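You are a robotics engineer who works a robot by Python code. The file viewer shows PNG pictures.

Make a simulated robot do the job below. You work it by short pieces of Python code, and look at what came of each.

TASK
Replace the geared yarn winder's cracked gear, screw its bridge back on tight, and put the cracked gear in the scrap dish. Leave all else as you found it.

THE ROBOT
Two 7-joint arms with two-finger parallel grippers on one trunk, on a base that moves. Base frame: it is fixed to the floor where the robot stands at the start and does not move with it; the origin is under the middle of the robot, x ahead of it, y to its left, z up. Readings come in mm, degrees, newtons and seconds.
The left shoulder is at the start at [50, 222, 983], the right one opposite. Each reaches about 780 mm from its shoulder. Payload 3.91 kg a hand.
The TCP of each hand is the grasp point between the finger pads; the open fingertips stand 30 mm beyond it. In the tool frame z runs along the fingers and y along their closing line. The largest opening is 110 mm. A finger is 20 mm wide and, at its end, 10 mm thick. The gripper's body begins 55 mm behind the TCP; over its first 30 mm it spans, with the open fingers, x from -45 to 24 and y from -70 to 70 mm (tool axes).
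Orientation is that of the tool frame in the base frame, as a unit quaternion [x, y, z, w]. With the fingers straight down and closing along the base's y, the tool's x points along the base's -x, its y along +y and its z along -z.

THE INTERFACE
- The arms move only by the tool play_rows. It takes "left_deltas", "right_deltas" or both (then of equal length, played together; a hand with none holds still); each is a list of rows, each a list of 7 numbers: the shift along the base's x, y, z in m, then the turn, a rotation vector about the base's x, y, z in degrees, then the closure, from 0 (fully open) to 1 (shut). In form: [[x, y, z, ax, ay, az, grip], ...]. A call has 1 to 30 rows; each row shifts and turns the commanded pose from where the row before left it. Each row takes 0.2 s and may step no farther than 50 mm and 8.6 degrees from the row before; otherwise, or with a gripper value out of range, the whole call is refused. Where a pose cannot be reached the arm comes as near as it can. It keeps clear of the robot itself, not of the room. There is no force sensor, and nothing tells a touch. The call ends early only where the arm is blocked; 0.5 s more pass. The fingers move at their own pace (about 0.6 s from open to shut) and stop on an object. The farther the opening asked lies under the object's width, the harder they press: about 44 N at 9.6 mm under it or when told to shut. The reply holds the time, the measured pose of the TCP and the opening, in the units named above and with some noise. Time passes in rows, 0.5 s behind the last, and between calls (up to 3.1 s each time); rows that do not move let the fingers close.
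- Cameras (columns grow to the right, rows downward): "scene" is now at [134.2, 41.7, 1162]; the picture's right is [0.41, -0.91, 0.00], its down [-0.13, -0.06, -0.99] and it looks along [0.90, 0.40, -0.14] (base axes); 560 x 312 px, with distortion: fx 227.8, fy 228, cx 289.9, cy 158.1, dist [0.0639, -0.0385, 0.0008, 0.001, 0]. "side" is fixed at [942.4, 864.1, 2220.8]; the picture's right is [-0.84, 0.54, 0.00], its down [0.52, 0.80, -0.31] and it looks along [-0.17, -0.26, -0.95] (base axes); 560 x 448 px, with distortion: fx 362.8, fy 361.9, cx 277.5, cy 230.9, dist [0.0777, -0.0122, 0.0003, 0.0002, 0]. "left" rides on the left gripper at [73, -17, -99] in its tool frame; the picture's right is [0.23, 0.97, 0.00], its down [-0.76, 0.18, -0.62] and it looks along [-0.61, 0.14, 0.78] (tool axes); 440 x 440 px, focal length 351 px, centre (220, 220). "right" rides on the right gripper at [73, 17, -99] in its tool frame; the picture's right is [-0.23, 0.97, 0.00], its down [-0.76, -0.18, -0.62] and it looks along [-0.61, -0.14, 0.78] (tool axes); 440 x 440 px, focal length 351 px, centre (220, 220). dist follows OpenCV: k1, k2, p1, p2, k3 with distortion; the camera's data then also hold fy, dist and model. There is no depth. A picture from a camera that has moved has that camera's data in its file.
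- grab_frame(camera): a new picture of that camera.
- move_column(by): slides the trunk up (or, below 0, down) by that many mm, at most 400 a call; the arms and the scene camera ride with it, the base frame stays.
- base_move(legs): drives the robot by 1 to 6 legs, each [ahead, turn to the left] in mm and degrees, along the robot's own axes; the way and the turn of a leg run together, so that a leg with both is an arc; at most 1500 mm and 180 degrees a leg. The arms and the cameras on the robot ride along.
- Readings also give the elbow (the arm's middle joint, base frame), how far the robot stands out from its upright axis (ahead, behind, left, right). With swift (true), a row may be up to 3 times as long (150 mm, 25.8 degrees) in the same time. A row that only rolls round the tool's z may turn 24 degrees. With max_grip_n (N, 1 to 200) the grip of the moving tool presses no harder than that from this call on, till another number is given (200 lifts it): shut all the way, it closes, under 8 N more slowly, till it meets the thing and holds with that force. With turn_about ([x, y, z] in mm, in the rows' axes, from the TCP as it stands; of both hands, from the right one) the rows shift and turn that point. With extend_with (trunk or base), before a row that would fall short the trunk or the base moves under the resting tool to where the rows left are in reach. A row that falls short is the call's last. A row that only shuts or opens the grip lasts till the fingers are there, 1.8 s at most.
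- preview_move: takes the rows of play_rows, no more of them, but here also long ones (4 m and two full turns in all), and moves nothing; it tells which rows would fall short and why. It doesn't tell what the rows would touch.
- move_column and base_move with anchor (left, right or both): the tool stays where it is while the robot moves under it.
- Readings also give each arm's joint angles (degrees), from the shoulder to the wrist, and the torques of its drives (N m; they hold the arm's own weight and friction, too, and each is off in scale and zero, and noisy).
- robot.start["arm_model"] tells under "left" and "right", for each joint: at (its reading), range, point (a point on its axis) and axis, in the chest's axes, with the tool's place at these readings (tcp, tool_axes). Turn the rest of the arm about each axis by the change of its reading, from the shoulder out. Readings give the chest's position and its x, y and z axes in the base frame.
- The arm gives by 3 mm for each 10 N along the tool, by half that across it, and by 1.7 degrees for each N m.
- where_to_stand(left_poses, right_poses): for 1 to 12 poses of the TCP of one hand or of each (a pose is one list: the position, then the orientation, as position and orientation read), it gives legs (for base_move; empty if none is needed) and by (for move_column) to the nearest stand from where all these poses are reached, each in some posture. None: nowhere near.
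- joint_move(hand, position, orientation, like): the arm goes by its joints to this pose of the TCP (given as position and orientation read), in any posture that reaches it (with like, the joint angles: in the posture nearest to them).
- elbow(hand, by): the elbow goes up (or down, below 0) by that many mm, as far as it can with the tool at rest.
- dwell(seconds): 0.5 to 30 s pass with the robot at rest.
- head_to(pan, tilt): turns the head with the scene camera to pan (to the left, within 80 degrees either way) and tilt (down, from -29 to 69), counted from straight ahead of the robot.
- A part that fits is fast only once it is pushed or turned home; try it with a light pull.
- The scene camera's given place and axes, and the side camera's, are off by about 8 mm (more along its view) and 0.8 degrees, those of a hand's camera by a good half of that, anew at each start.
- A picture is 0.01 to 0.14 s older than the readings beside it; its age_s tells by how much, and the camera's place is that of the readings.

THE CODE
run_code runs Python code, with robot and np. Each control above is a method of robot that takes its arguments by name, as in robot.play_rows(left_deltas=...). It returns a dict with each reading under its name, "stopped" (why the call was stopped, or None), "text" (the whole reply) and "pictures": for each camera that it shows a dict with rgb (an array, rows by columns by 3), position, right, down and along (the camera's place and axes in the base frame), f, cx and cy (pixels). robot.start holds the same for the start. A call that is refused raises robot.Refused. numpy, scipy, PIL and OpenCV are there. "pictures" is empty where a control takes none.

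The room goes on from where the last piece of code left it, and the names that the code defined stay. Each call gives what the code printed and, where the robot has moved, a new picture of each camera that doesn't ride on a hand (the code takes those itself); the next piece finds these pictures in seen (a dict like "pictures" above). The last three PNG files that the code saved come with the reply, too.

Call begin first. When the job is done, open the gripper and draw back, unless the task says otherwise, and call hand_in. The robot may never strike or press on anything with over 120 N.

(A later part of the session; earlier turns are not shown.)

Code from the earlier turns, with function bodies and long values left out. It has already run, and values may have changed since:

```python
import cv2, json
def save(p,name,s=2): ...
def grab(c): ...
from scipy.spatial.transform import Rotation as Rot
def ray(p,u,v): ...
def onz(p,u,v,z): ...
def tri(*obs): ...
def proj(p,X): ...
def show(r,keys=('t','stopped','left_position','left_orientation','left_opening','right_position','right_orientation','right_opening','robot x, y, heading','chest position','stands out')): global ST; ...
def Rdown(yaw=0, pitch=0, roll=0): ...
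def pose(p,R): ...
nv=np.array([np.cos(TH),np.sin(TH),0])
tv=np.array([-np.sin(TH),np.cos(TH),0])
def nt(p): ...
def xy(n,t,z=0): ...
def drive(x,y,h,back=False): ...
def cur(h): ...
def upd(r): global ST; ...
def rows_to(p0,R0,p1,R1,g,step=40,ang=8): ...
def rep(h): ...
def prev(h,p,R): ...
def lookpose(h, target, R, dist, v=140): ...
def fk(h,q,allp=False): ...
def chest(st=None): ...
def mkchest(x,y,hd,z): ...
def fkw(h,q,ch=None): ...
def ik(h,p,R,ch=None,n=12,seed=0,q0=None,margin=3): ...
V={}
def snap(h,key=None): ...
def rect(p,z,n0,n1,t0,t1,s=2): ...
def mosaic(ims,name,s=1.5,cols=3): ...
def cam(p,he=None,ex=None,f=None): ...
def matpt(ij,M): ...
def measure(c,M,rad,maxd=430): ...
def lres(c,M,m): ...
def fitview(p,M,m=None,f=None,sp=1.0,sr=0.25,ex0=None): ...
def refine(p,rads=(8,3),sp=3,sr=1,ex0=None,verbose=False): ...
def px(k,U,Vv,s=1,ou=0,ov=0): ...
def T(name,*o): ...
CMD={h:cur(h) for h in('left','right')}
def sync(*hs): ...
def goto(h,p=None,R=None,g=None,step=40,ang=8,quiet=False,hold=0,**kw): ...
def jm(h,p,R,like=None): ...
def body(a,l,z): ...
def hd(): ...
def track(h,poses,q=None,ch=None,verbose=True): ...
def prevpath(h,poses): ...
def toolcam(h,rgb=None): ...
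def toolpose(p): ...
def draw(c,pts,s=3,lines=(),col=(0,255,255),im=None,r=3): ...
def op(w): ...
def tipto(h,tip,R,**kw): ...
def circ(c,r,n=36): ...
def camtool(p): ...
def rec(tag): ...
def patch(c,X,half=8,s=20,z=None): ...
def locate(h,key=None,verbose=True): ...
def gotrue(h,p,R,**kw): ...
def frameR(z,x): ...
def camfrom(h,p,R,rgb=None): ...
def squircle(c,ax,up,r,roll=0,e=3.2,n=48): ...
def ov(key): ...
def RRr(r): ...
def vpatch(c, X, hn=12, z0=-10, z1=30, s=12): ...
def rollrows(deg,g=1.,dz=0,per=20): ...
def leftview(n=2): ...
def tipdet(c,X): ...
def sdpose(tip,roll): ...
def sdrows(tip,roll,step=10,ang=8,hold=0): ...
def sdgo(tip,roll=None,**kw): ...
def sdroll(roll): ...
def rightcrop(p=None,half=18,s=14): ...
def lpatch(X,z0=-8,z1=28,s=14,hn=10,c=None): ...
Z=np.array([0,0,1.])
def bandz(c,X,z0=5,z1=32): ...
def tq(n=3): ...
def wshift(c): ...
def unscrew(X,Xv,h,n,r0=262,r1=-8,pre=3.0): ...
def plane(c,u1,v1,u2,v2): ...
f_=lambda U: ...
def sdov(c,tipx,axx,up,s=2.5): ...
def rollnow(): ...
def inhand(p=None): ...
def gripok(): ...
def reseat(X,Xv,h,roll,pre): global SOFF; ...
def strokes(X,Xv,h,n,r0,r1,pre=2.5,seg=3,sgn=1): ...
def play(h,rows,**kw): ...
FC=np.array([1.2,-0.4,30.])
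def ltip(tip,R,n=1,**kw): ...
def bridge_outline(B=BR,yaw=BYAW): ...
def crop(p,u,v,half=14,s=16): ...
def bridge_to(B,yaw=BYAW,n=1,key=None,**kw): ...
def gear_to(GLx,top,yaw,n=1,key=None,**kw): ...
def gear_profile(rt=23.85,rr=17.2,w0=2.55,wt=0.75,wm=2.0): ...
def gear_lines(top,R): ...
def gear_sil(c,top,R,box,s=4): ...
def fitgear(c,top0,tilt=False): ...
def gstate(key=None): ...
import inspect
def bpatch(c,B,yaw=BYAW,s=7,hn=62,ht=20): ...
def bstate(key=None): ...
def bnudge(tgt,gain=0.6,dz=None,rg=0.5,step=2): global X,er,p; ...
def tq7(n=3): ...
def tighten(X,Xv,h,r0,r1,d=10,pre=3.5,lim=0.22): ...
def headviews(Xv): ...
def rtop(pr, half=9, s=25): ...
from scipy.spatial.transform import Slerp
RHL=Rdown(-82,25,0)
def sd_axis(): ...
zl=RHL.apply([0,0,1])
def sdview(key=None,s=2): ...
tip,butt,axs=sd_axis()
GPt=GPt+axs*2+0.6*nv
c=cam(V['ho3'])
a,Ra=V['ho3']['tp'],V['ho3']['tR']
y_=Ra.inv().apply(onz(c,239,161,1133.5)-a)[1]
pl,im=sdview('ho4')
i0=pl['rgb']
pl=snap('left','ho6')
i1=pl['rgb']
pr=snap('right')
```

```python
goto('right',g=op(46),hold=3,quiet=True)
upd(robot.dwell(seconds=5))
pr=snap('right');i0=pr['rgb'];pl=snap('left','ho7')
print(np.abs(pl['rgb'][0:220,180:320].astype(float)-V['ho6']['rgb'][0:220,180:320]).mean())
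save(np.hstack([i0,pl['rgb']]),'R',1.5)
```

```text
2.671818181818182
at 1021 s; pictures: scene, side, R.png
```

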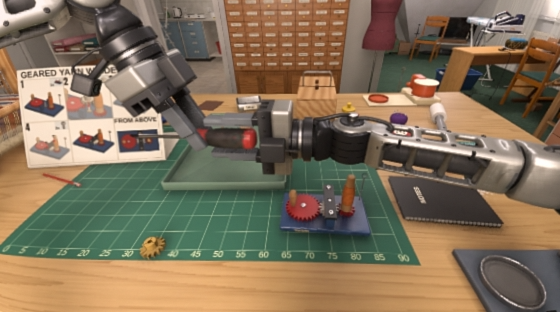

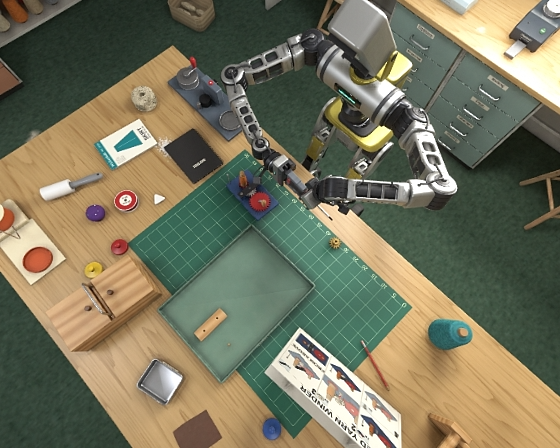

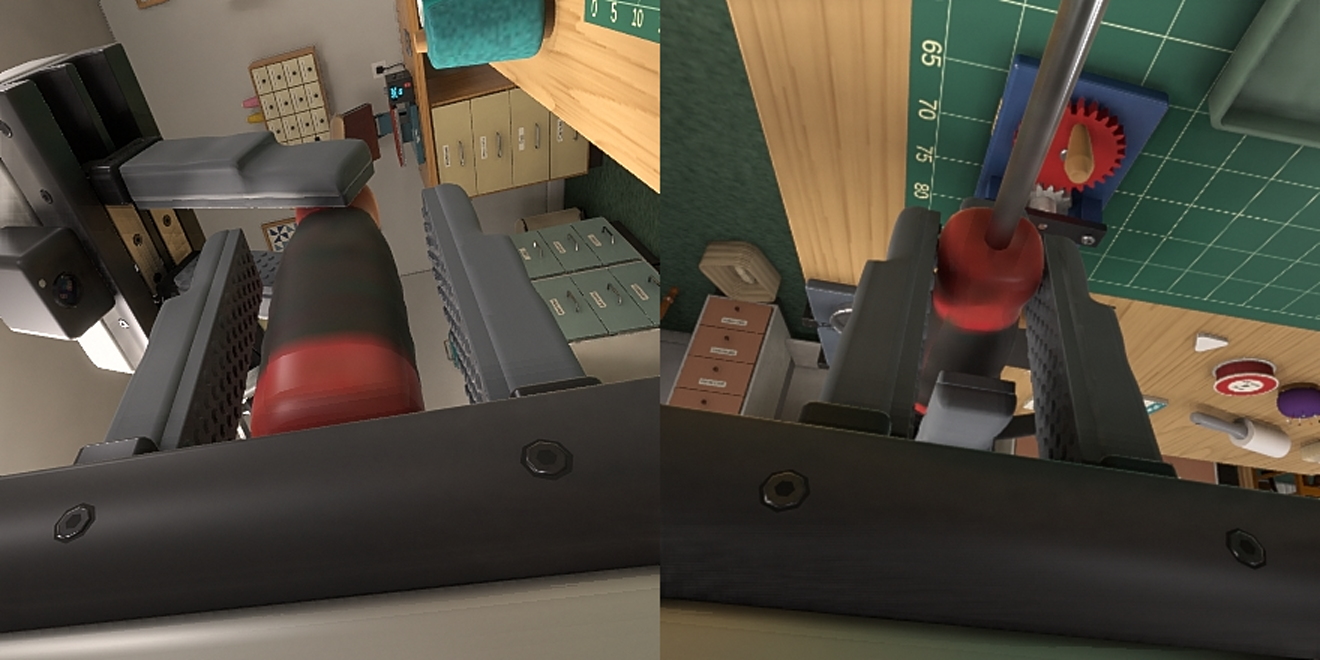

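```python
goto('right',CMD['right'][0]-tv*40,step=8,quiet=True)
goto('left',CMD['left'][0]+tv*75,step=10,hold=1)
pl=snap('left','ho8');SDREF=pl['rgb'].copy()
# pose of the screwdriver in the left hand
SDL2=dict(neck=np.array([16.7,-0.2,11.3]),ax=np.array([np.cos(np.radians(25.1)),-0.035,-np.sin(np.radians(25.1))]))
c=cam(pl);a,Ra=pl['tp'],pl['tR'];nk=a+Ra.apply(SDL2['neck']);ax_=Ra.apply(SDL2['ax'])
save(draw(c,[nk],2,[[nk+ax_*70,nk-ax_*108]]),'L',1)
ims=[]
for pan,tilt in((-75,35),(-40,22),(0,15)):
    r=robot.head_to(pan=pan,tilt=tilt);upd(r);s_=robot.grab_frame(camera='scene')['pictures']['scene'];V['room%d'%pan]=s_;ims.append(s_['rgb'])
save(np.vstack(ims),'M',2)
```

```text
left p [ 581.5  598.4 1151. ] nt [ 658.23  512.8  1151.  ] z [ 0.06 -0.42 -0.91] y [ 0.99  0.14 -0.  ] open 25.6 q [116.9, 54.7, -102.3, 90.0, 126.7, -86.4, -57.4]
   err [-0.42 -0.81 -0.14] [-0.15  0.19  0.01]
at 1029 s; pictures: scene, side, L.png, M.png
```

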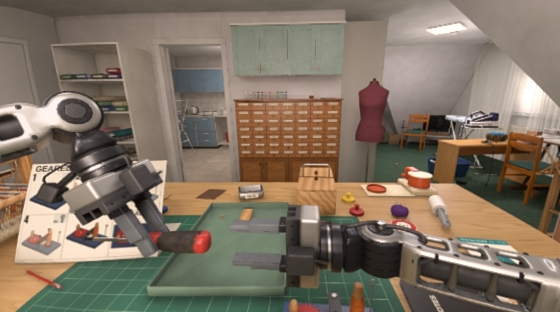

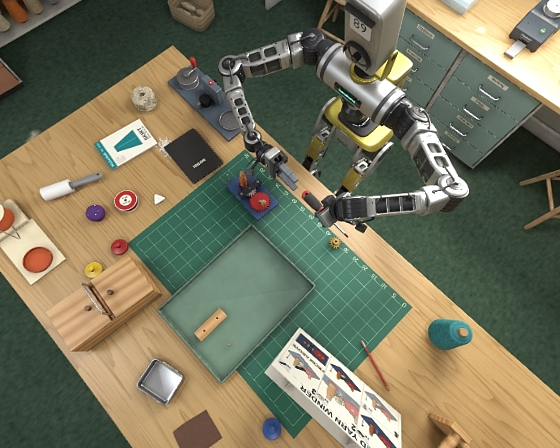

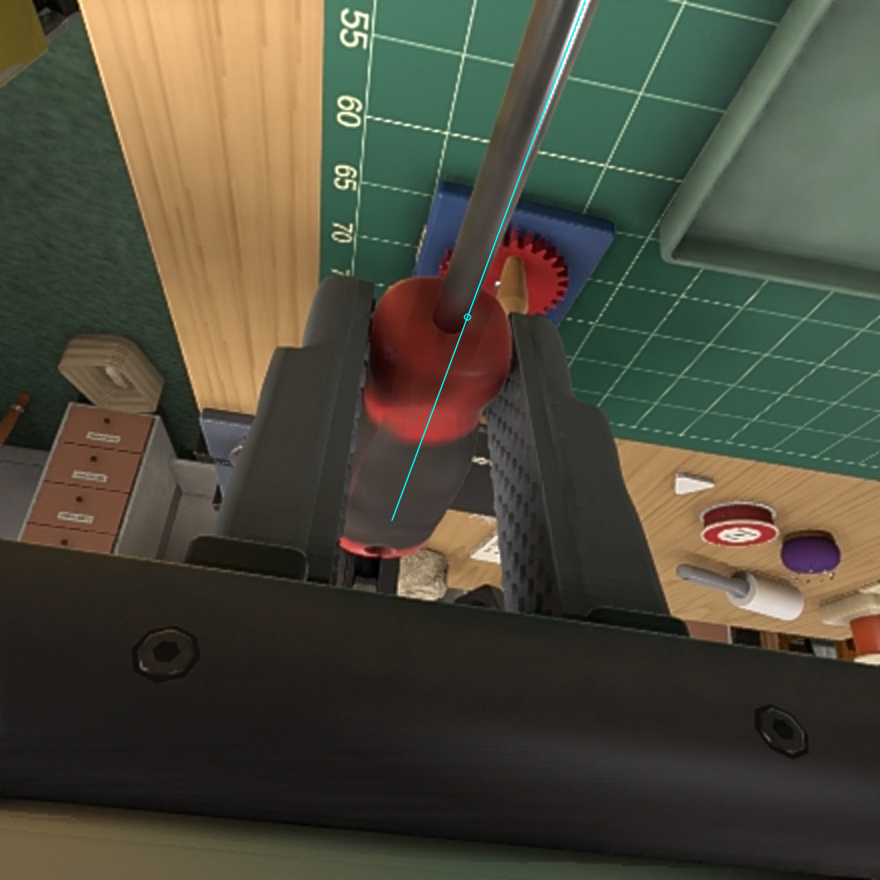

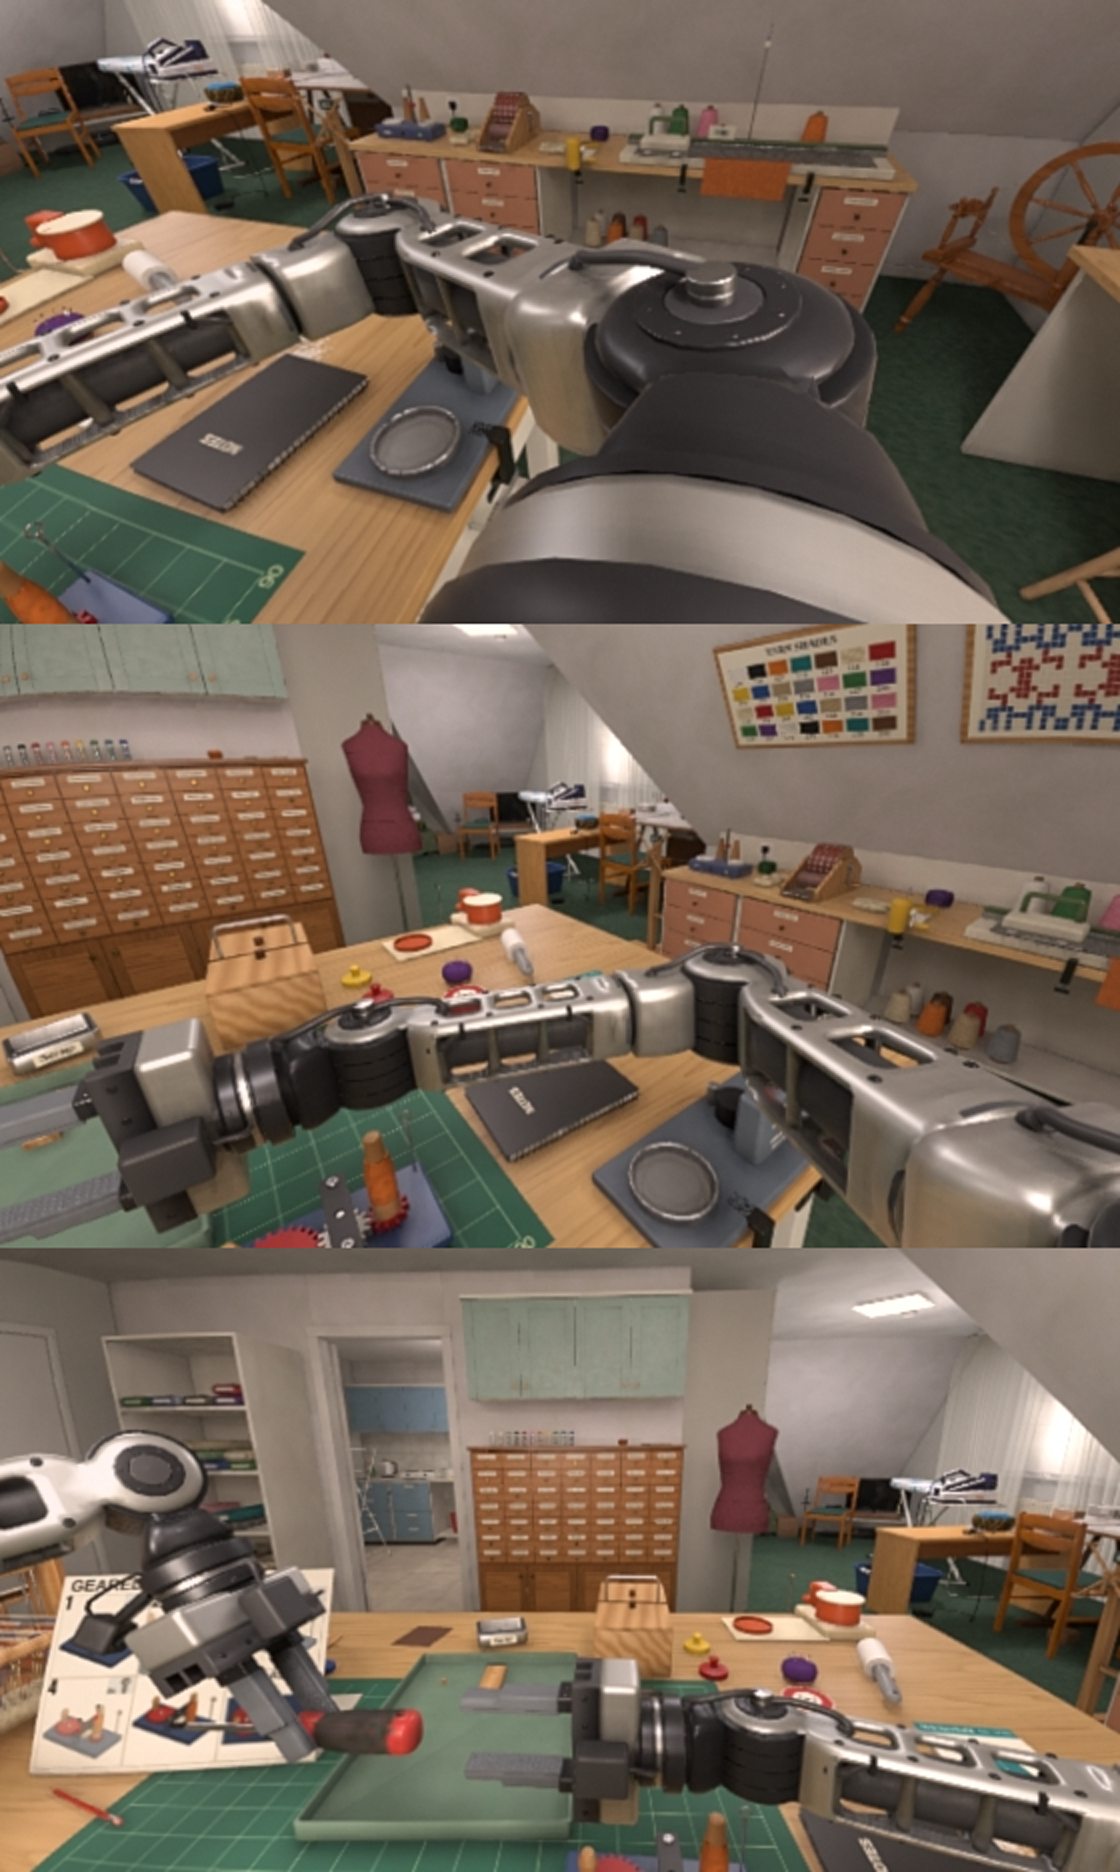

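```python
upd(robot.head_to(pan=10,tilt=40))
OGp=xy(620,570,903)
Lp=xy(520,770,1200)
for yw in(-82,-50,-20):
    print(yw);track('left',[(xy(620,620,1180),Rdown((-82+yw)/2,25)),(Lp,Rdown(yw,25))])
for pit in(15,25,32):
    Rq=Rdown(62,pit,0);print(pit)
    p0,R0=CMD['right'];sl=Slerp([0,1],Rot.concatenate([R0,Rq]));p1=OGp+Z*170-Rq.apply(FC)-tv*60
    track('right',[(p0+(p1-p0)*u,sl(u)) for u in(.33,.66,1)]+[(OGp-Z*8-Rq.apply(FC),Rq)])
```

```text
-82
[ 620.  620. 1180.] [ 128.   66. -110.   86.  128.  -98.  -69.] elbow [ 349.  755. 1269.]
no ik [ 520.  770. 1200.]
-50
[ 620.  620. 1180.] [ 124.   70. -102.   91.  122.  -94.  -51.] elbow [ 335.  764. 1252.]
no ik [ 520.  770. 1200.]
-20
[ 620.  620. 1180.] [ 125.   73. -102.   97.  118.  -90.  -35.] elbow [ 322.  768. 1247.]
[ 520.  770. 1200.] [ 137.   95.  -97.   96.  103. -108.  -23.] elbow [ 231.  782. 1184.]
15
[ 645.  401. 1128.] [ 104.   24. -105.  114.   22.  -25.   22.] elbow [ 558.  -45. 1250.]
[ 631.  452. 1115.] [ 116.    2. -104.   99.   72.  -47.   29.] elbow [ 547.   68. 1317.]
no ik [ 615.8   504.88 1102.29]
25
[ 644.  400. 1127.] [  97.   26. -100.  114.   19.  -24.   19.] elbow [ 560.  -55. 1219.]
[ 629.  450. 1114.] [106.   7. -97. 104.  57. -51.  33.] elbow [ 567.   44. 1268.]
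[ 613.  501. 1101.] [100. -14. -84.  73.  83. -76.  38.] elbow [ 552.  149. 1241.]
no ik [612.88 560.85 922.7 ]
32
[ 644.  399. 1127.] [ 93.  27. -97. 114.  16. -22.  18.] elbow [ 559.  -61. 1200.]
[ 628.  448. 1113.] [ 99.   9. -93. 107.  48. -51.  34.] elbow [ 573.   31. 1237.]
[ 611.  498. 1099.] [ 98. -10. -84.  81.  75. -72.  44.] elbow [ 561.  130. 1230.]
no ik [610.95 558.18 921.08]
at 1031 s; pictures: scene, side
```

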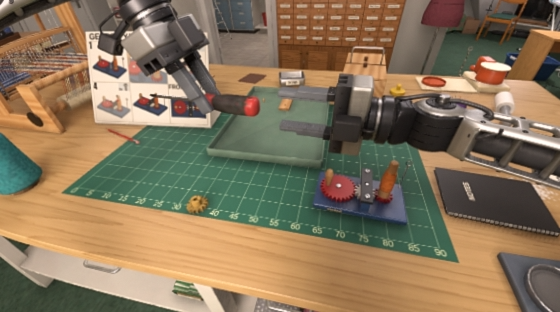

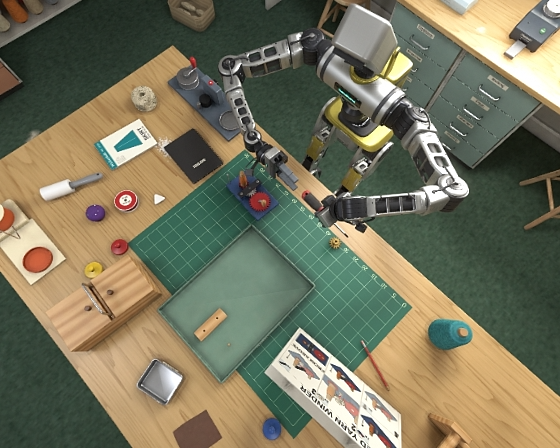

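```python
H=hd()
Lc=(body(400,240,1150),Rdown(H-15,25));Rc_=(body(380,-170,1140),Rdown(H+10,10))
def path(h,tgt,n=4):
    p0,R0=CMD[h];sl=Slerp([0,1],Rot.concatenate([R0,tgt[1]]));return [(p0+(tgt[0]-p0)*u,sl(u)) for u in np.arange(1,n+1)/n]
track('right',path('right',Rc_));prevpath('right',[Rc_])
track('left',path('left',Lc));prevpath('left',[Lc])
```

```text
[ 645.  291. 1140.] [ 87.  49. -91. 128.  14. -20.  12.] elbow [ 500. -159. 1177.]
[ 631.  231. 1140.] [ 110.   51. -101.  140.   41.  -51.   37.] elbow [ 484. -166. 1254.]
[ 616.  172. 1140.] [ 123.   49. -100.  134.   80.  -70.   49.] elbow [ 469. -161. 1300.]
[ 602.  113. 1140.] [ 128.   49. -105.  120.  110.  -85.   58.] elbow [ 459. -162. 1314.]
7 every row is in reach
[ 643.  516. 1151.] [ 121.   61. -105.  101.  121.  -79.  -34.] elbow [ 376.  743. 1269.]
[ 628.  518. 1151.] [ 127.   65. -108.  111.  114.  -75.   -9.] elbow [ 352.  754. 1269.]
[ 612.  521. 1150.] [ 132.   67. -110.  119.  105.  -75.   17.] elbow [ 337.  758. 1271.]
[ 597.  523. 1150.] [ 136.   67. -112.  126.   99.  -78.   42.] elbow [ 333.  757. 1280.]
4 every row is in reach
at 1031 s; pictures: scene, side
```

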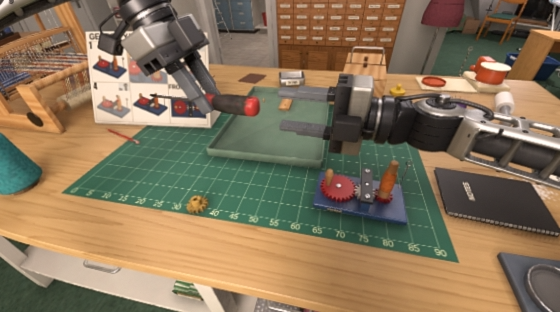

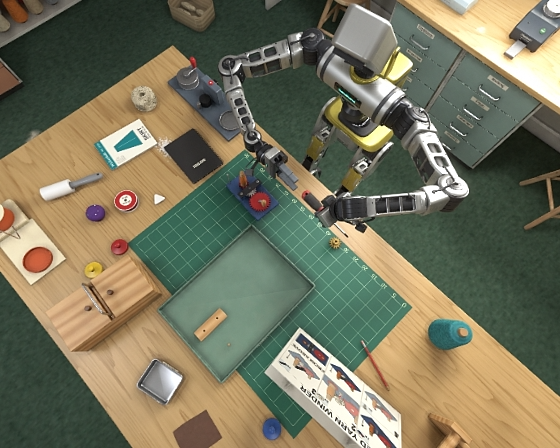

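```python
Rc_=(body(430,-130,1150),Rdown(H+10,10))
goto('right',*Rc_,g=op(45),step=25,ang=6)
goto('left',*Lc,step=20,ang=5,hold=1)
def sdcheck():
    pl=snap('left');a_=cv2.cvtColor(SDREF[140:275,185:255],cv2.COLOR_RGB2LAB)[...,1].astype(np.float32);b_=cv2.cvtColor(pl['rgb'][130:285,175:265],cv2.COLOR_RGB2LAB)[...,1].astype(np.float32)
    m=cv2.matchTemplate(b_,a_,cv2.TM_CCOEFF_NORMED);_,mx,_,l=cv2.minMaxLoc(m);print('sd shift',l[0]-10,l[1]-10,round(mx,2),ST['left_opening']);return pl
sdcheck()
r=upd(robot.base_move(legs=[[0,45]]));print(r['stopped'],ST['robot x, y, heading']);sync();rep('right')
upd(robot.head_to(pan=-10,tilt=40))
sdcheck()
pr=locate('right','og0');save(pr['rgb'],'R',2)
```

```text
right p [ 620.4  244.3 1142.5] nt [ 648.09  156.71 1142.5 ] z [ 0.16  0.06 -0.98] y [-0.36  0.93 -0.  ] open 45.3 q [108.1, 38.6, -84.1, 106.8, 100.0, -97.1, 59.6]
   err [-1.11  0.94 -7.5 ] [-0.01 -0.04 -0.  ]
left p [ 517.7  598.4 1150.3] nt [ 595.03  521.57 1150.3 ] z [ 0.42 -0.03 -0.9 ] y [ 0.06  1.   -0.  ] open 25.6 q [133.4, 67.9, -109.0, 126.0, 98.6, -79.5, 42.6]
   err [-1.27 -1.73  0.3 ] [-0.24 -0.17 -0.09]
sd shift 0 0 0.83 25.6
None [175.9, 285.5, 55.3]
right p [ 525.5  559.9 1143.6] nt [ 597.47  482.36 1143.6 ] z [ 0.07  0.16 -0.98] y [-0.91  0.42 -0.  ] open 45.3 q [107.9, 38.8, -84.2, 107.2, 99.8, -96.9, 59.6]
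sd shift 1 -1 0.78 25.6
right true nt [ 591.35  484.13 1144.4 ] off [-6.3   0.91  0.8 ] [-0.09  0.03  0.1 ] (138, 0.15)
at 1044 s; pictures: scene, side, R.png
```

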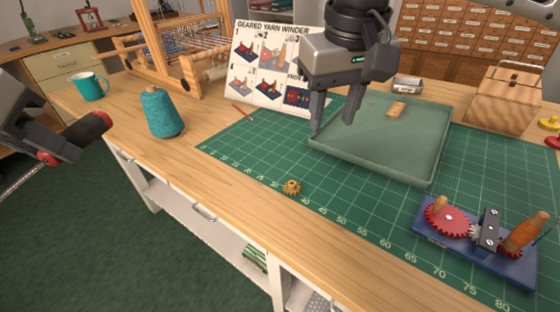

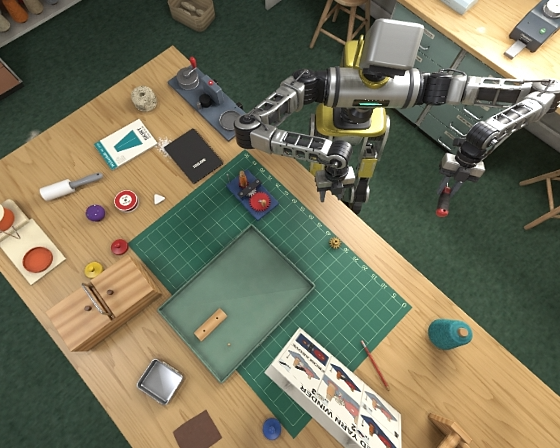

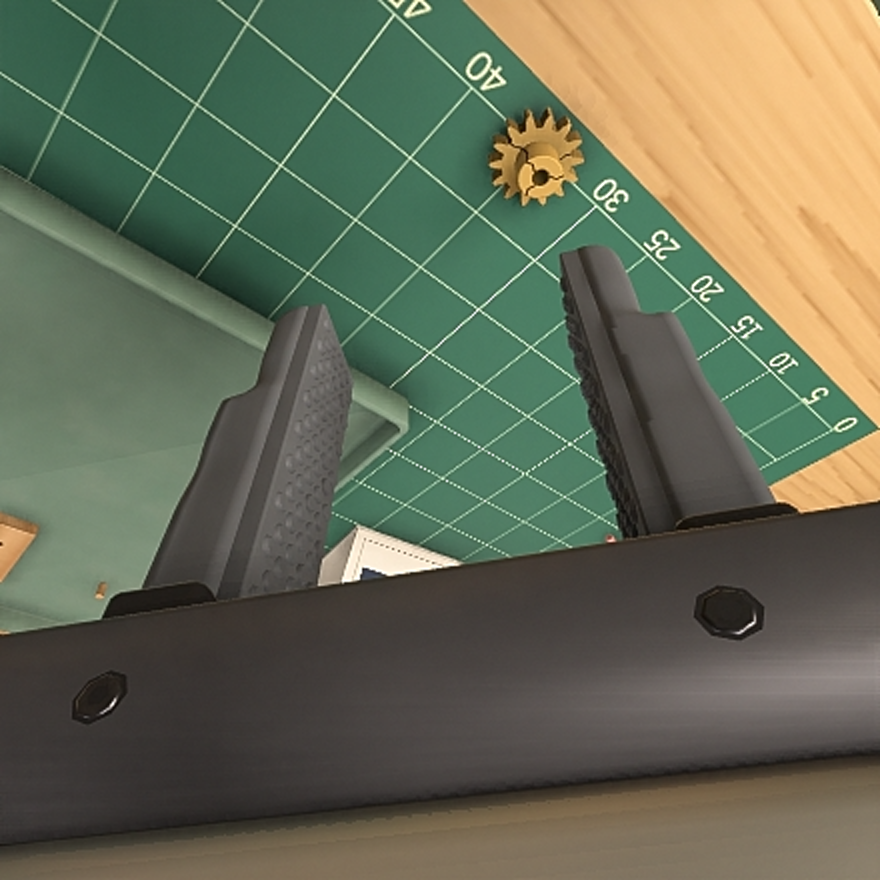

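```python
c=cam(V['og0']);OG=onz(c,540/2-.25,177/2-.25,903.3);print(nt(OG))
Rq=Rdown(55,15,0)
tc=toolcam('right')
def rtip(tip,R,n=1,key=None,**kw):
    for i in range(n):
        gotrue('right',np.array(tip)-R.apply(FCR),R,**dict(dict(hold=2),**kw));p=locate('right',key,verbose=False)
        if 'true' not in p: print('no fix');return p
        a,Ra=p['true'];e=a+Ra.apply(FCR)-tip;er=(Ra*R.inv()).as_rotvec(degrees=True);print('right tip err nt',nt(e),'rot',nt(er),p['nres'])
    return p
FCR=np.array([0,0,30.])
prevpath('right',[(OG+Z*50-Rq.apply(FCR),Rq),(OG-Z*11-Rq.apply(FCR),Rq)])
p=rtip(OG+Z*45,Rq,n=2,key='og1',step=25)
c=cam(p);a,Ra=p['true']
fing=[np.array([a+Ra.apply([x_,s_*ST['right_opening']/2,30]) for x_ in(-10,10)]) for s_ in(-1,1)]
save(draw(c,[OG],2,[circ(OG,10.7)]+fing),'R',1)
```

```text
[613.15 582.79 903.3 ]
3 every row is in reach
right tip err nt [-0.64  0.71 -3.21] rot [0.24 0.08 0.16] (181, 0.17)
right tip err nt [-0.42 -0.58  0.9 ] rot [0.25 0.08 0.11] (190, 0.17)
at 1047 s; pictures: scene, side, R.png
```

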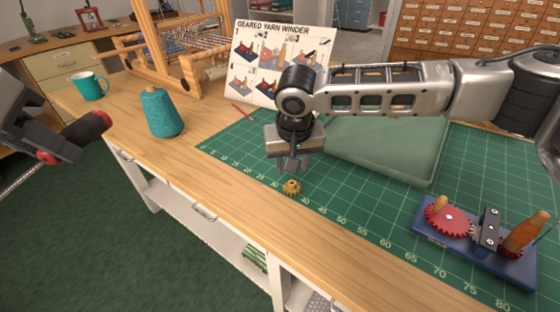

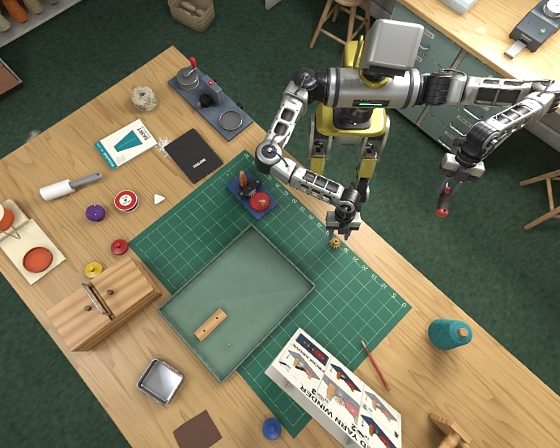

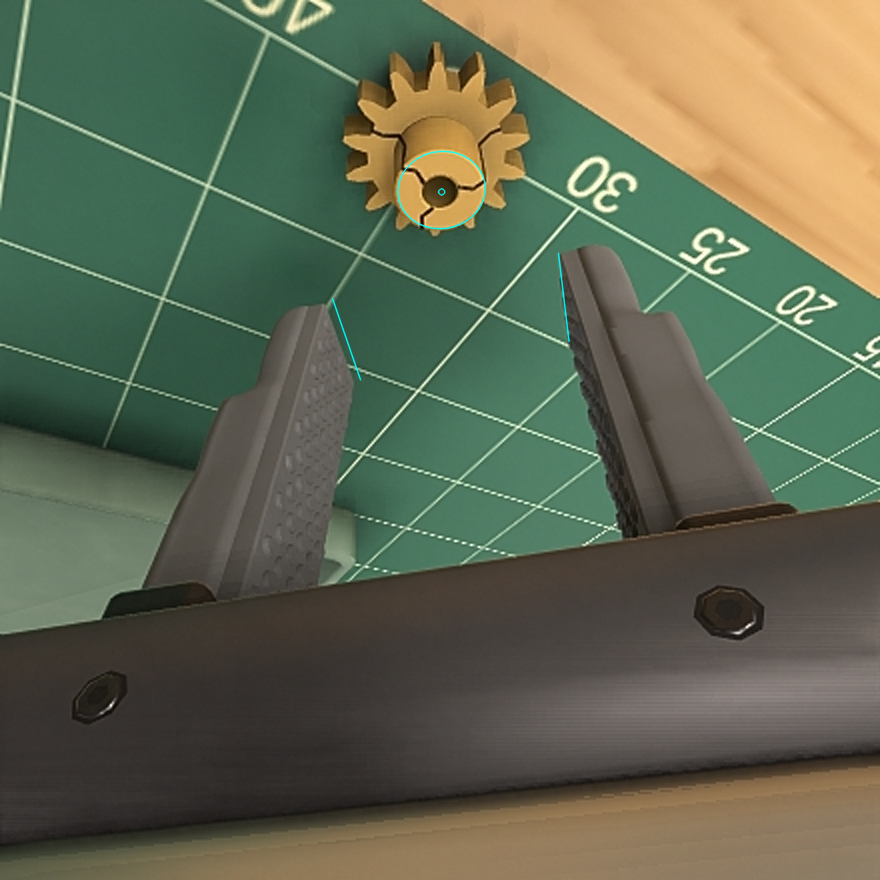

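```python
FCR=np.array([-0.5,-0.7,30.]);OG=onz(c,440/2-.25,191/2-.25,903.3)
fwd=np.array([np.cos(np.radians(55)),np.sin(np.radians(55)),0])
p=rtip(OG+Z*8+fwd*1.0,Rq,n=1,step=10)
p=rtip(OG-Z*9.5+fwd*1.0,Rq,n=1,step=4,key='og2')
i0=draw(cam(p),[OG],1.5,[circ(OG,10.7)])
goto('right',g=op(8),hold=8,max_grip_n=22)
p=locate('right','og3');a,Ra=p['true'];GLo=Ra.inv().apply(OG-a);print(GLo)
i1=draw(cam(p),[OG],1.5,[circ(OG,10.7)]);save(np.hstack([i0,i1]),'R',1)
```

```text
right tip err nt [-0.4   0.08  0.91] rot [-0.25 -0.24  0.13] (114, 0.14)
right tip err nt [ 1.11  1.15 -0.51] rot [ 0.2   0.02 -0.38] (86, 0.11)
right p [531.  656.9 923.5] nt [616.25 577.68 923.5 ] z [ 0.15  0.21 -0.97] y [-0.82  0.58 -0.  ] open 20.4 q [85.3, 24.7, -99.2, 90.8, 70.9, -73.6, 71.0]
   err [0.6 1.9 0.2] [ 0.22 -0.11  0.12]
right true nt [608.84 578.75 921.84] off [-6.88  1.94 -1.46] [ 0.41 -0.03  0.15] (89, 0.09)
[-0.64 -0.66 19.39]
at 1053 s; pictures: scene, side, R.png
```

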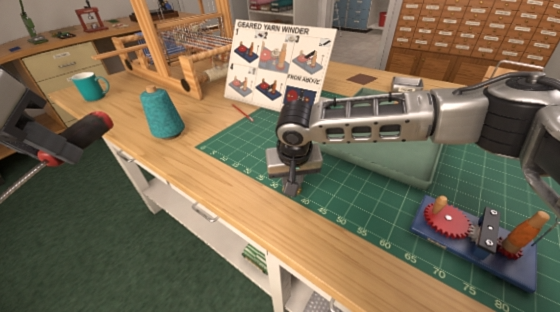

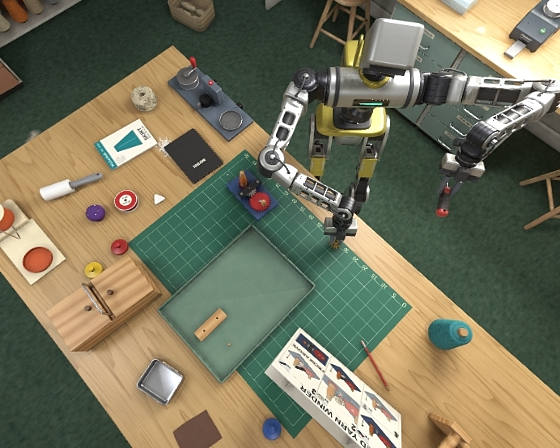

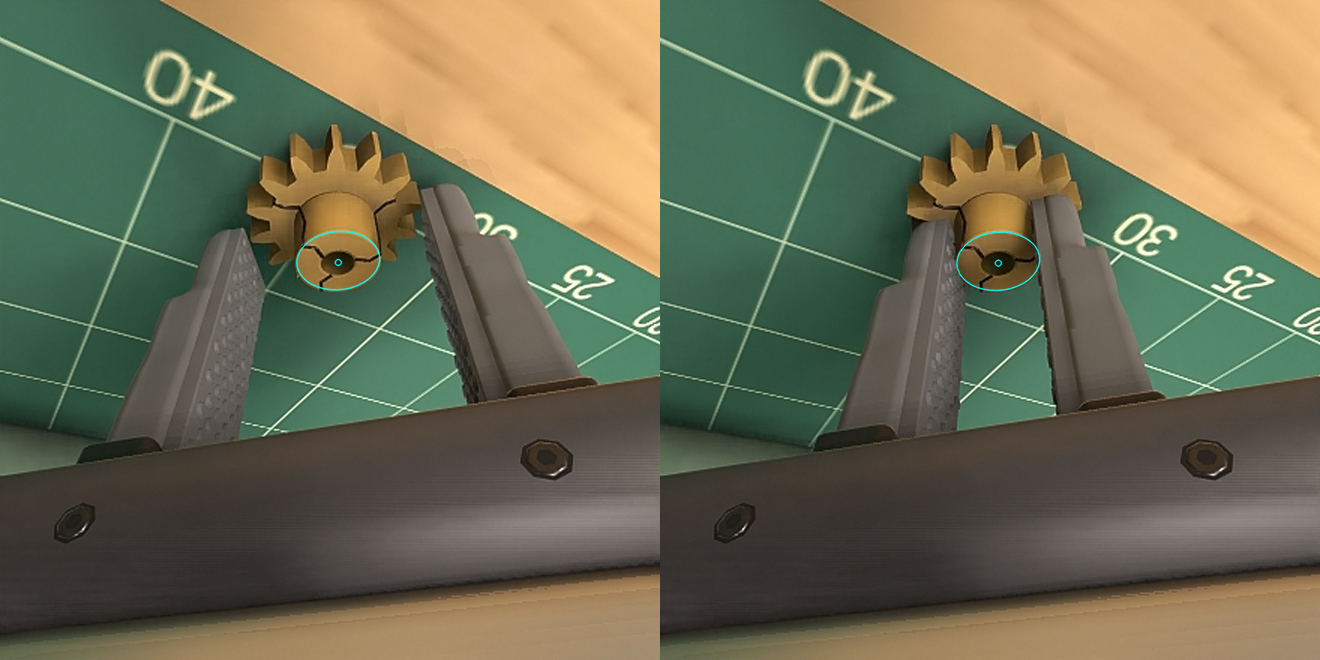

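```python
goto('right',CMD['right'][0]+Z*30,step=6,quiet=True)
H=hd()
goto('right',body(420,-150,1160),Rdown(H,15),step=25,hold=1)
sd_=robot.grab_frame(camera='side')['pictures']['side']
save(sd_['rgb'][0:130,130:430],'M',4)
print({k:v for k,v in sd_.items() if k!='rgb'})
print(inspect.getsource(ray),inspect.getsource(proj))
print({k:v for k,v in ST.items() if 'joint' not in k})
```

```text
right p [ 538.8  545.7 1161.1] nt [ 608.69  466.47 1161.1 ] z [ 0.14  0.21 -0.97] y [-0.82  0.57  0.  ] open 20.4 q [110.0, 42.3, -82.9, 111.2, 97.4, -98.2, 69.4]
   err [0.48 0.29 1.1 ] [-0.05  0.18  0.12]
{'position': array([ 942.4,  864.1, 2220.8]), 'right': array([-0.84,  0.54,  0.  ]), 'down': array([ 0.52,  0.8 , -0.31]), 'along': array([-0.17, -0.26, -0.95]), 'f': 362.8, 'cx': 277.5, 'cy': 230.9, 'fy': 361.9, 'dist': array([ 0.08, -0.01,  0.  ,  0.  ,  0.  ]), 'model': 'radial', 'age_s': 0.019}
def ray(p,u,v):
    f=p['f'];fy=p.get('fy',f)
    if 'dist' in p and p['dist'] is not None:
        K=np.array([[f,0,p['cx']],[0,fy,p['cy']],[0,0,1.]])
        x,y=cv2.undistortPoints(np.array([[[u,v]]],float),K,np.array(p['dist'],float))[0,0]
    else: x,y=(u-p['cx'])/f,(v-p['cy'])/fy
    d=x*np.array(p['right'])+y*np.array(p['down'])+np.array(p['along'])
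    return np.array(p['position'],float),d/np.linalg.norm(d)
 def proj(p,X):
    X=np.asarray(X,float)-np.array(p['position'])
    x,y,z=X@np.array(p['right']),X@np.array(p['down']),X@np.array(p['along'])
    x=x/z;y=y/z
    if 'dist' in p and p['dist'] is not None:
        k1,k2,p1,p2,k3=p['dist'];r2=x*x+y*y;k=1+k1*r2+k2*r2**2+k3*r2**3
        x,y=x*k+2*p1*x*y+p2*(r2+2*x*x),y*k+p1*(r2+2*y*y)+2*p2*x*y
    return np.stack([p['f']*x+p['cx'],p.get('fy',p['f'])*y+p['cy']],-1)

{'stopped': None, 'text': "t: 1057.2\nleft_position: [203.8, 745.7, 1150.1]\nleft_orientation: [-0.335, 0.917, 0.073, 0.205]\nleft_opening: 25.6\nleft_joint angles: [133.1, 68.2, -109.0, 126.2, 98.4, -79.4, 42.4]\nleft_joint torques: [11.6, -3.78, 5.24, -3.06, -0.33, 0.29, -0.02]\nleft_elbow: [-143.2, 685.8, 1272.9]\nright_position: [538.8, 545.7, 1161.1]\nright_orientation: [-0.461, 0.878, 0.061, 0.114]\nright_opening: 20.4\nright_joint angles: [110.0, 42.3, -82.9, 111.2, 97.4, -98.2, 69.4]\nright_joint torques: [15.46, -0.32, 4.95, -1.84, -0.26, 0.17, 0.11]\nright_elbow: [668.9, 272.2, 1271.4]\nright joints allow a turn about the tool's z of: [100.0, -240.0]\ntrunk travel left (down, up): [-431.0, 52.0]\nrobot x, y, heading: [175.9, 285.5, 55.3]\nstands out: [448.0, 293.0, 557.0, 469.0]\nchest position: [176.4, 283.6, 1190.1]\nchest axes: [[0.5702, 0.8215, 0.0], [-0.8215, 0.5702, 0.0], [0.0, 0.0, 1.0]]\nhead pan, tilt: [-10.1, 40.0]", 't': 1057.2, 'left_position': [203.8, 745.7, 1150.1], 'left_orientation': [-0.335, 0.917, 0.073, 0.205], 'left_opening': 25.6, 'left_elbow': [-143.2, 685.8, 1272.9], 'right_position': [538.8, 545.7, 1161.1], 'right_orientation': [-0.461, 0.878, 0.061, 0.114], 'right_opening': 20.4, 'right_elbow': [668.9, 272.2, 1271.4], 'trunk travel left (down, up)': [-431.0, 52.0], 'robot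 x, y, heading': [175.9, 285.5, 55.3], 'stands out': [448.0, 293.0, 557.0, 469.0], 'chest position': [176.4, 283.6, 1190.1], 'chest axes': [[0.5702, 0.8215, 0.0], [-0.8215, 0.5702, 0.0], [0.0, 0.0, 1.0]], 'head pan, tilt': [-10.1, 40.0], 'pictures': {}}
at 1057 s; pictures: scene, side, M.png
```

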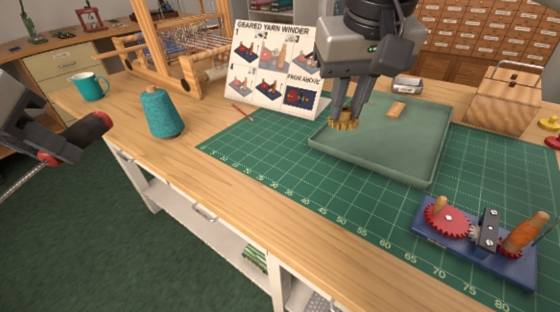

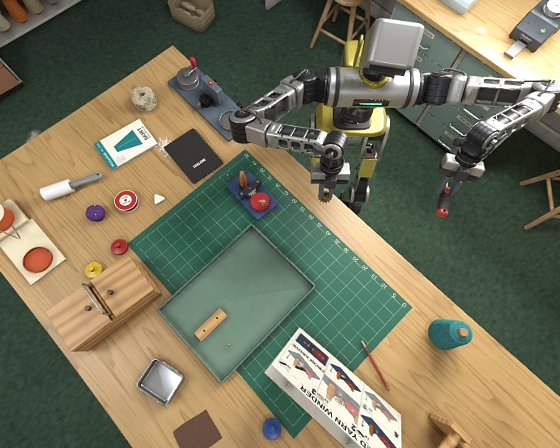

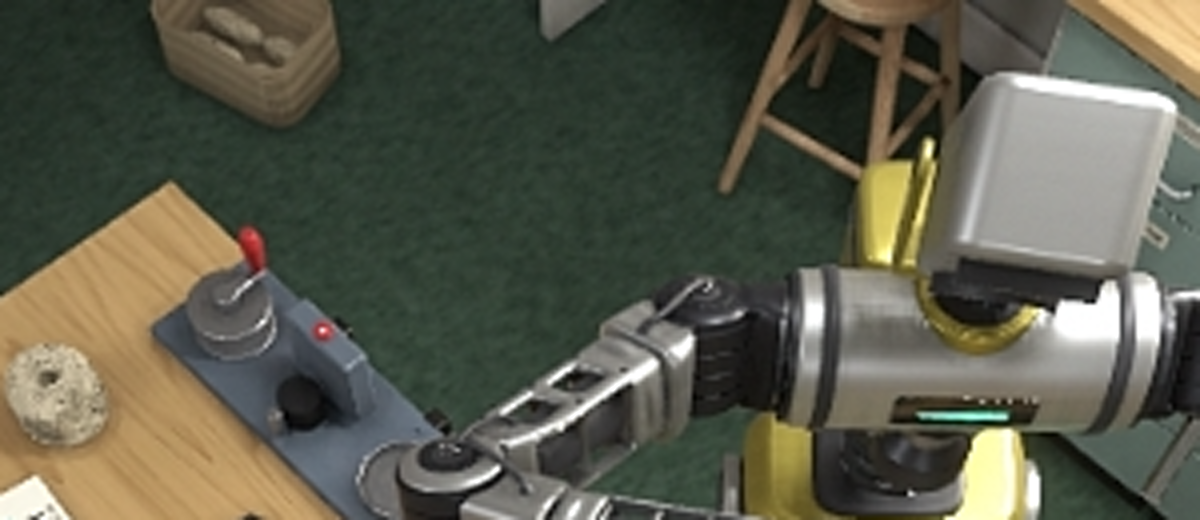

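```python
def sp(u,v,z): return nt(onz(sd_,130+u/4,v/4,z)).round()
print('stool feet',sp(724,192,0),sp(817,87,0))
print('panel',sp(550,40,0))
print('basket floor',sp(285,128,0),sp(340,65,0),sp(170,75,0),'top',sp(285,85,250))
print('table corner',sp(172,181,876),sp(0,296,876))
print('bench foot',sp(1150,512,0),sp(1045,440,0))
print('right shelf',nt(onz(sd_,0,50,0)).round(),nt(onz(sd_,85,0,0)).round(),'box',nt(onz(sd_,22,84,0)).round(),nt(onz(sd_,0,98,0)).round())
H=hd()
print(ST['left_elbow'])
r=robot.elbow(hand='left',by=-150);upd(r);print(r['stopped'],ST['left_elbow'],ST['stands out']);sdcheck()
sync()
```

```text
stool feet [-577. -773.    0.] [-878. -839.    0.]
panel [ -563. -1266.     0.]
basket floor [  -38. -1431.     0.] [ -212. -1483.     0.] [   55. -1672.     0.] top [   29. -1261.   250.]
table corner [ 537. -602.  876.] [ 776. -595.  876.]
bench foot [-666.  233.    0.] [-637.    9.    0.]
right shelf [ 1193. -2206.     0.] [  466. -2237.     0.] box [ 1226. -1852.     0.] [ 1398. -1839.     0.]
[-143.2, 685.8, 1272.9]
None [-67.5, 729.3, 1126.2] [448.0, 293.0, 529.0, 469.0]
sd shift 1 -1 0.8 25.6
at 1059 s; pictures: scene, side
```

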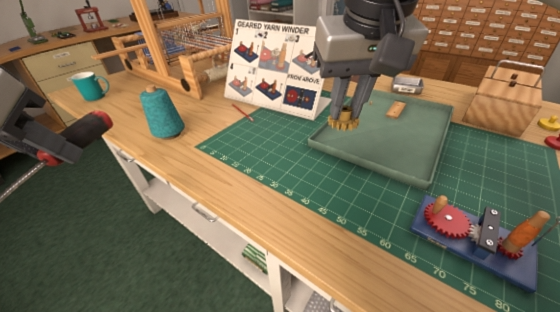

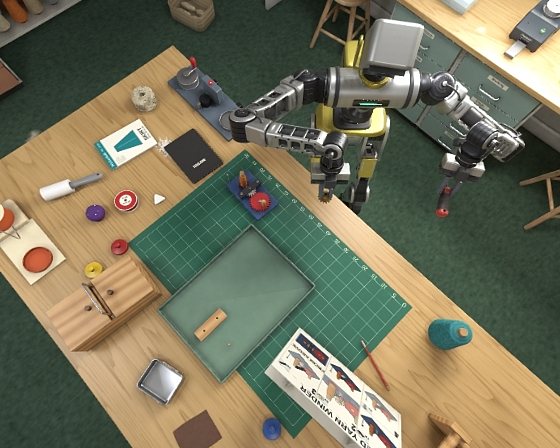

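```python
upd(robot.elbow(hand='left',by=150));sync()
def bpos():
    X,Y,H=ST['robot x, y, heading'];return nt(np.array([X,Y,0.]))[:2].round(),H
def turn(h):
    d=(h-hd()+180)%360-180;r=upd(robot.base_move(legs=[[0,float(d)]]));sync();print('turn',r['stopped'],bpos());return r
def look(pan,tilt,key=None):
    upd(robot.head_to(pan=pan,tilt=tilt));s_=robot.grab_frame(camera='scene')['pictures']['scene']
    if key: V[key]=s_
    return s_
turn(-87.5);sdcheck();print(ST['right_opening'])
s1=look(0,35,'w0')
route=[xy(211,259,0),xy(120,-700,0),xy(500,-1100,0),xy(1700,-1100,0),xy(2100,-700,0),xy(2050,500,0)]
def drawroute(s_,route,sc=2):
    im=cv2.resize(np.ascontiguousarray(s_['rgb']),None,fx=sc,fy=sc,interpolation=cv2.INTER_CUBIC)
    for a_,b_ in zip(route[:-1],route[1:]):
        d=(b_-a_)/np.linalg.norm(b_-a_);nn=np.cross(Z,d)
        for u in np.linspace(0,1,int(np.linalg.norm(b_-a_)/60)):
            for o,col in((0,(0,255,255)),(300,(255,255,0)),(-300,(255,255,0))):
                X_=a_+(b_-a_)*u+nn*o;v_=X_-s_['position']
                if v_@s_['along']>0.62*np.linalg.norm(v_):
                    q_=proj(s_,X_)*sc;cv2.circle(im,(int(q_[0]),int(q_[1])),2,col,-1)
    return im
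save(drawroute(s1,route),'M',1)
```

```text
turn None (array([213., 259.]), -90.8)
sd shift -1 1 0.91 25.6
20.4
at 1069 s; pictures: scene, side, M.png
```

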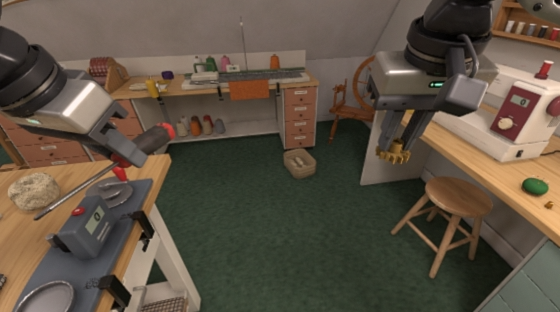

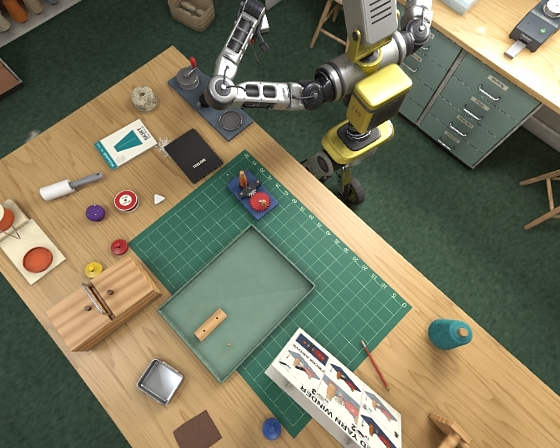

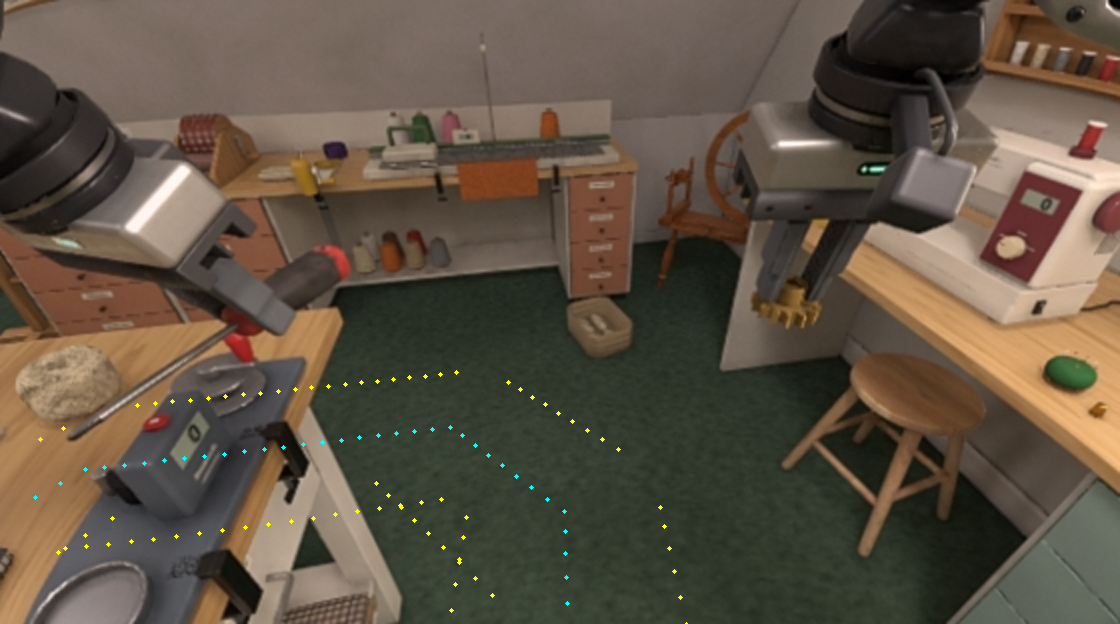

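```python
def leg(d):
    r=upd(robot.base_move(legs=[[float(d),0]]));sync();print('leg',r['stopped'],bpos());return r
def driveto(n,t):
    (n0,t0),H=bpos();turn(7.9+np.degrees(np.arctan2(t-t0,n-n0)));d=np.hypot(n-n0,t-t0)
    while d>1: s_=min(d,1400);r=leg(s_);d-=s_;assert not r['stopped']
leg(950);sdcheck();print(ST['right_opening'])
(n0,t0),H=bpos();turn(7.9+np.degrees(np.arctan2(-1100-t0,500-n0)))
s1=look(10,35,'w1');s2=look(50,25,'w2')
save(np.vstack([drawroute(s1,route),drawroute(s2,route)]),'M',1)
```

```text
leg None (array([  72., -679.]), -91.1)
sd shift 0 -1 0.73 25.6
20.4
turn None (array([  71., -677.]), -36.6)
at 1080 s; pictures: scene, side, M.png
```

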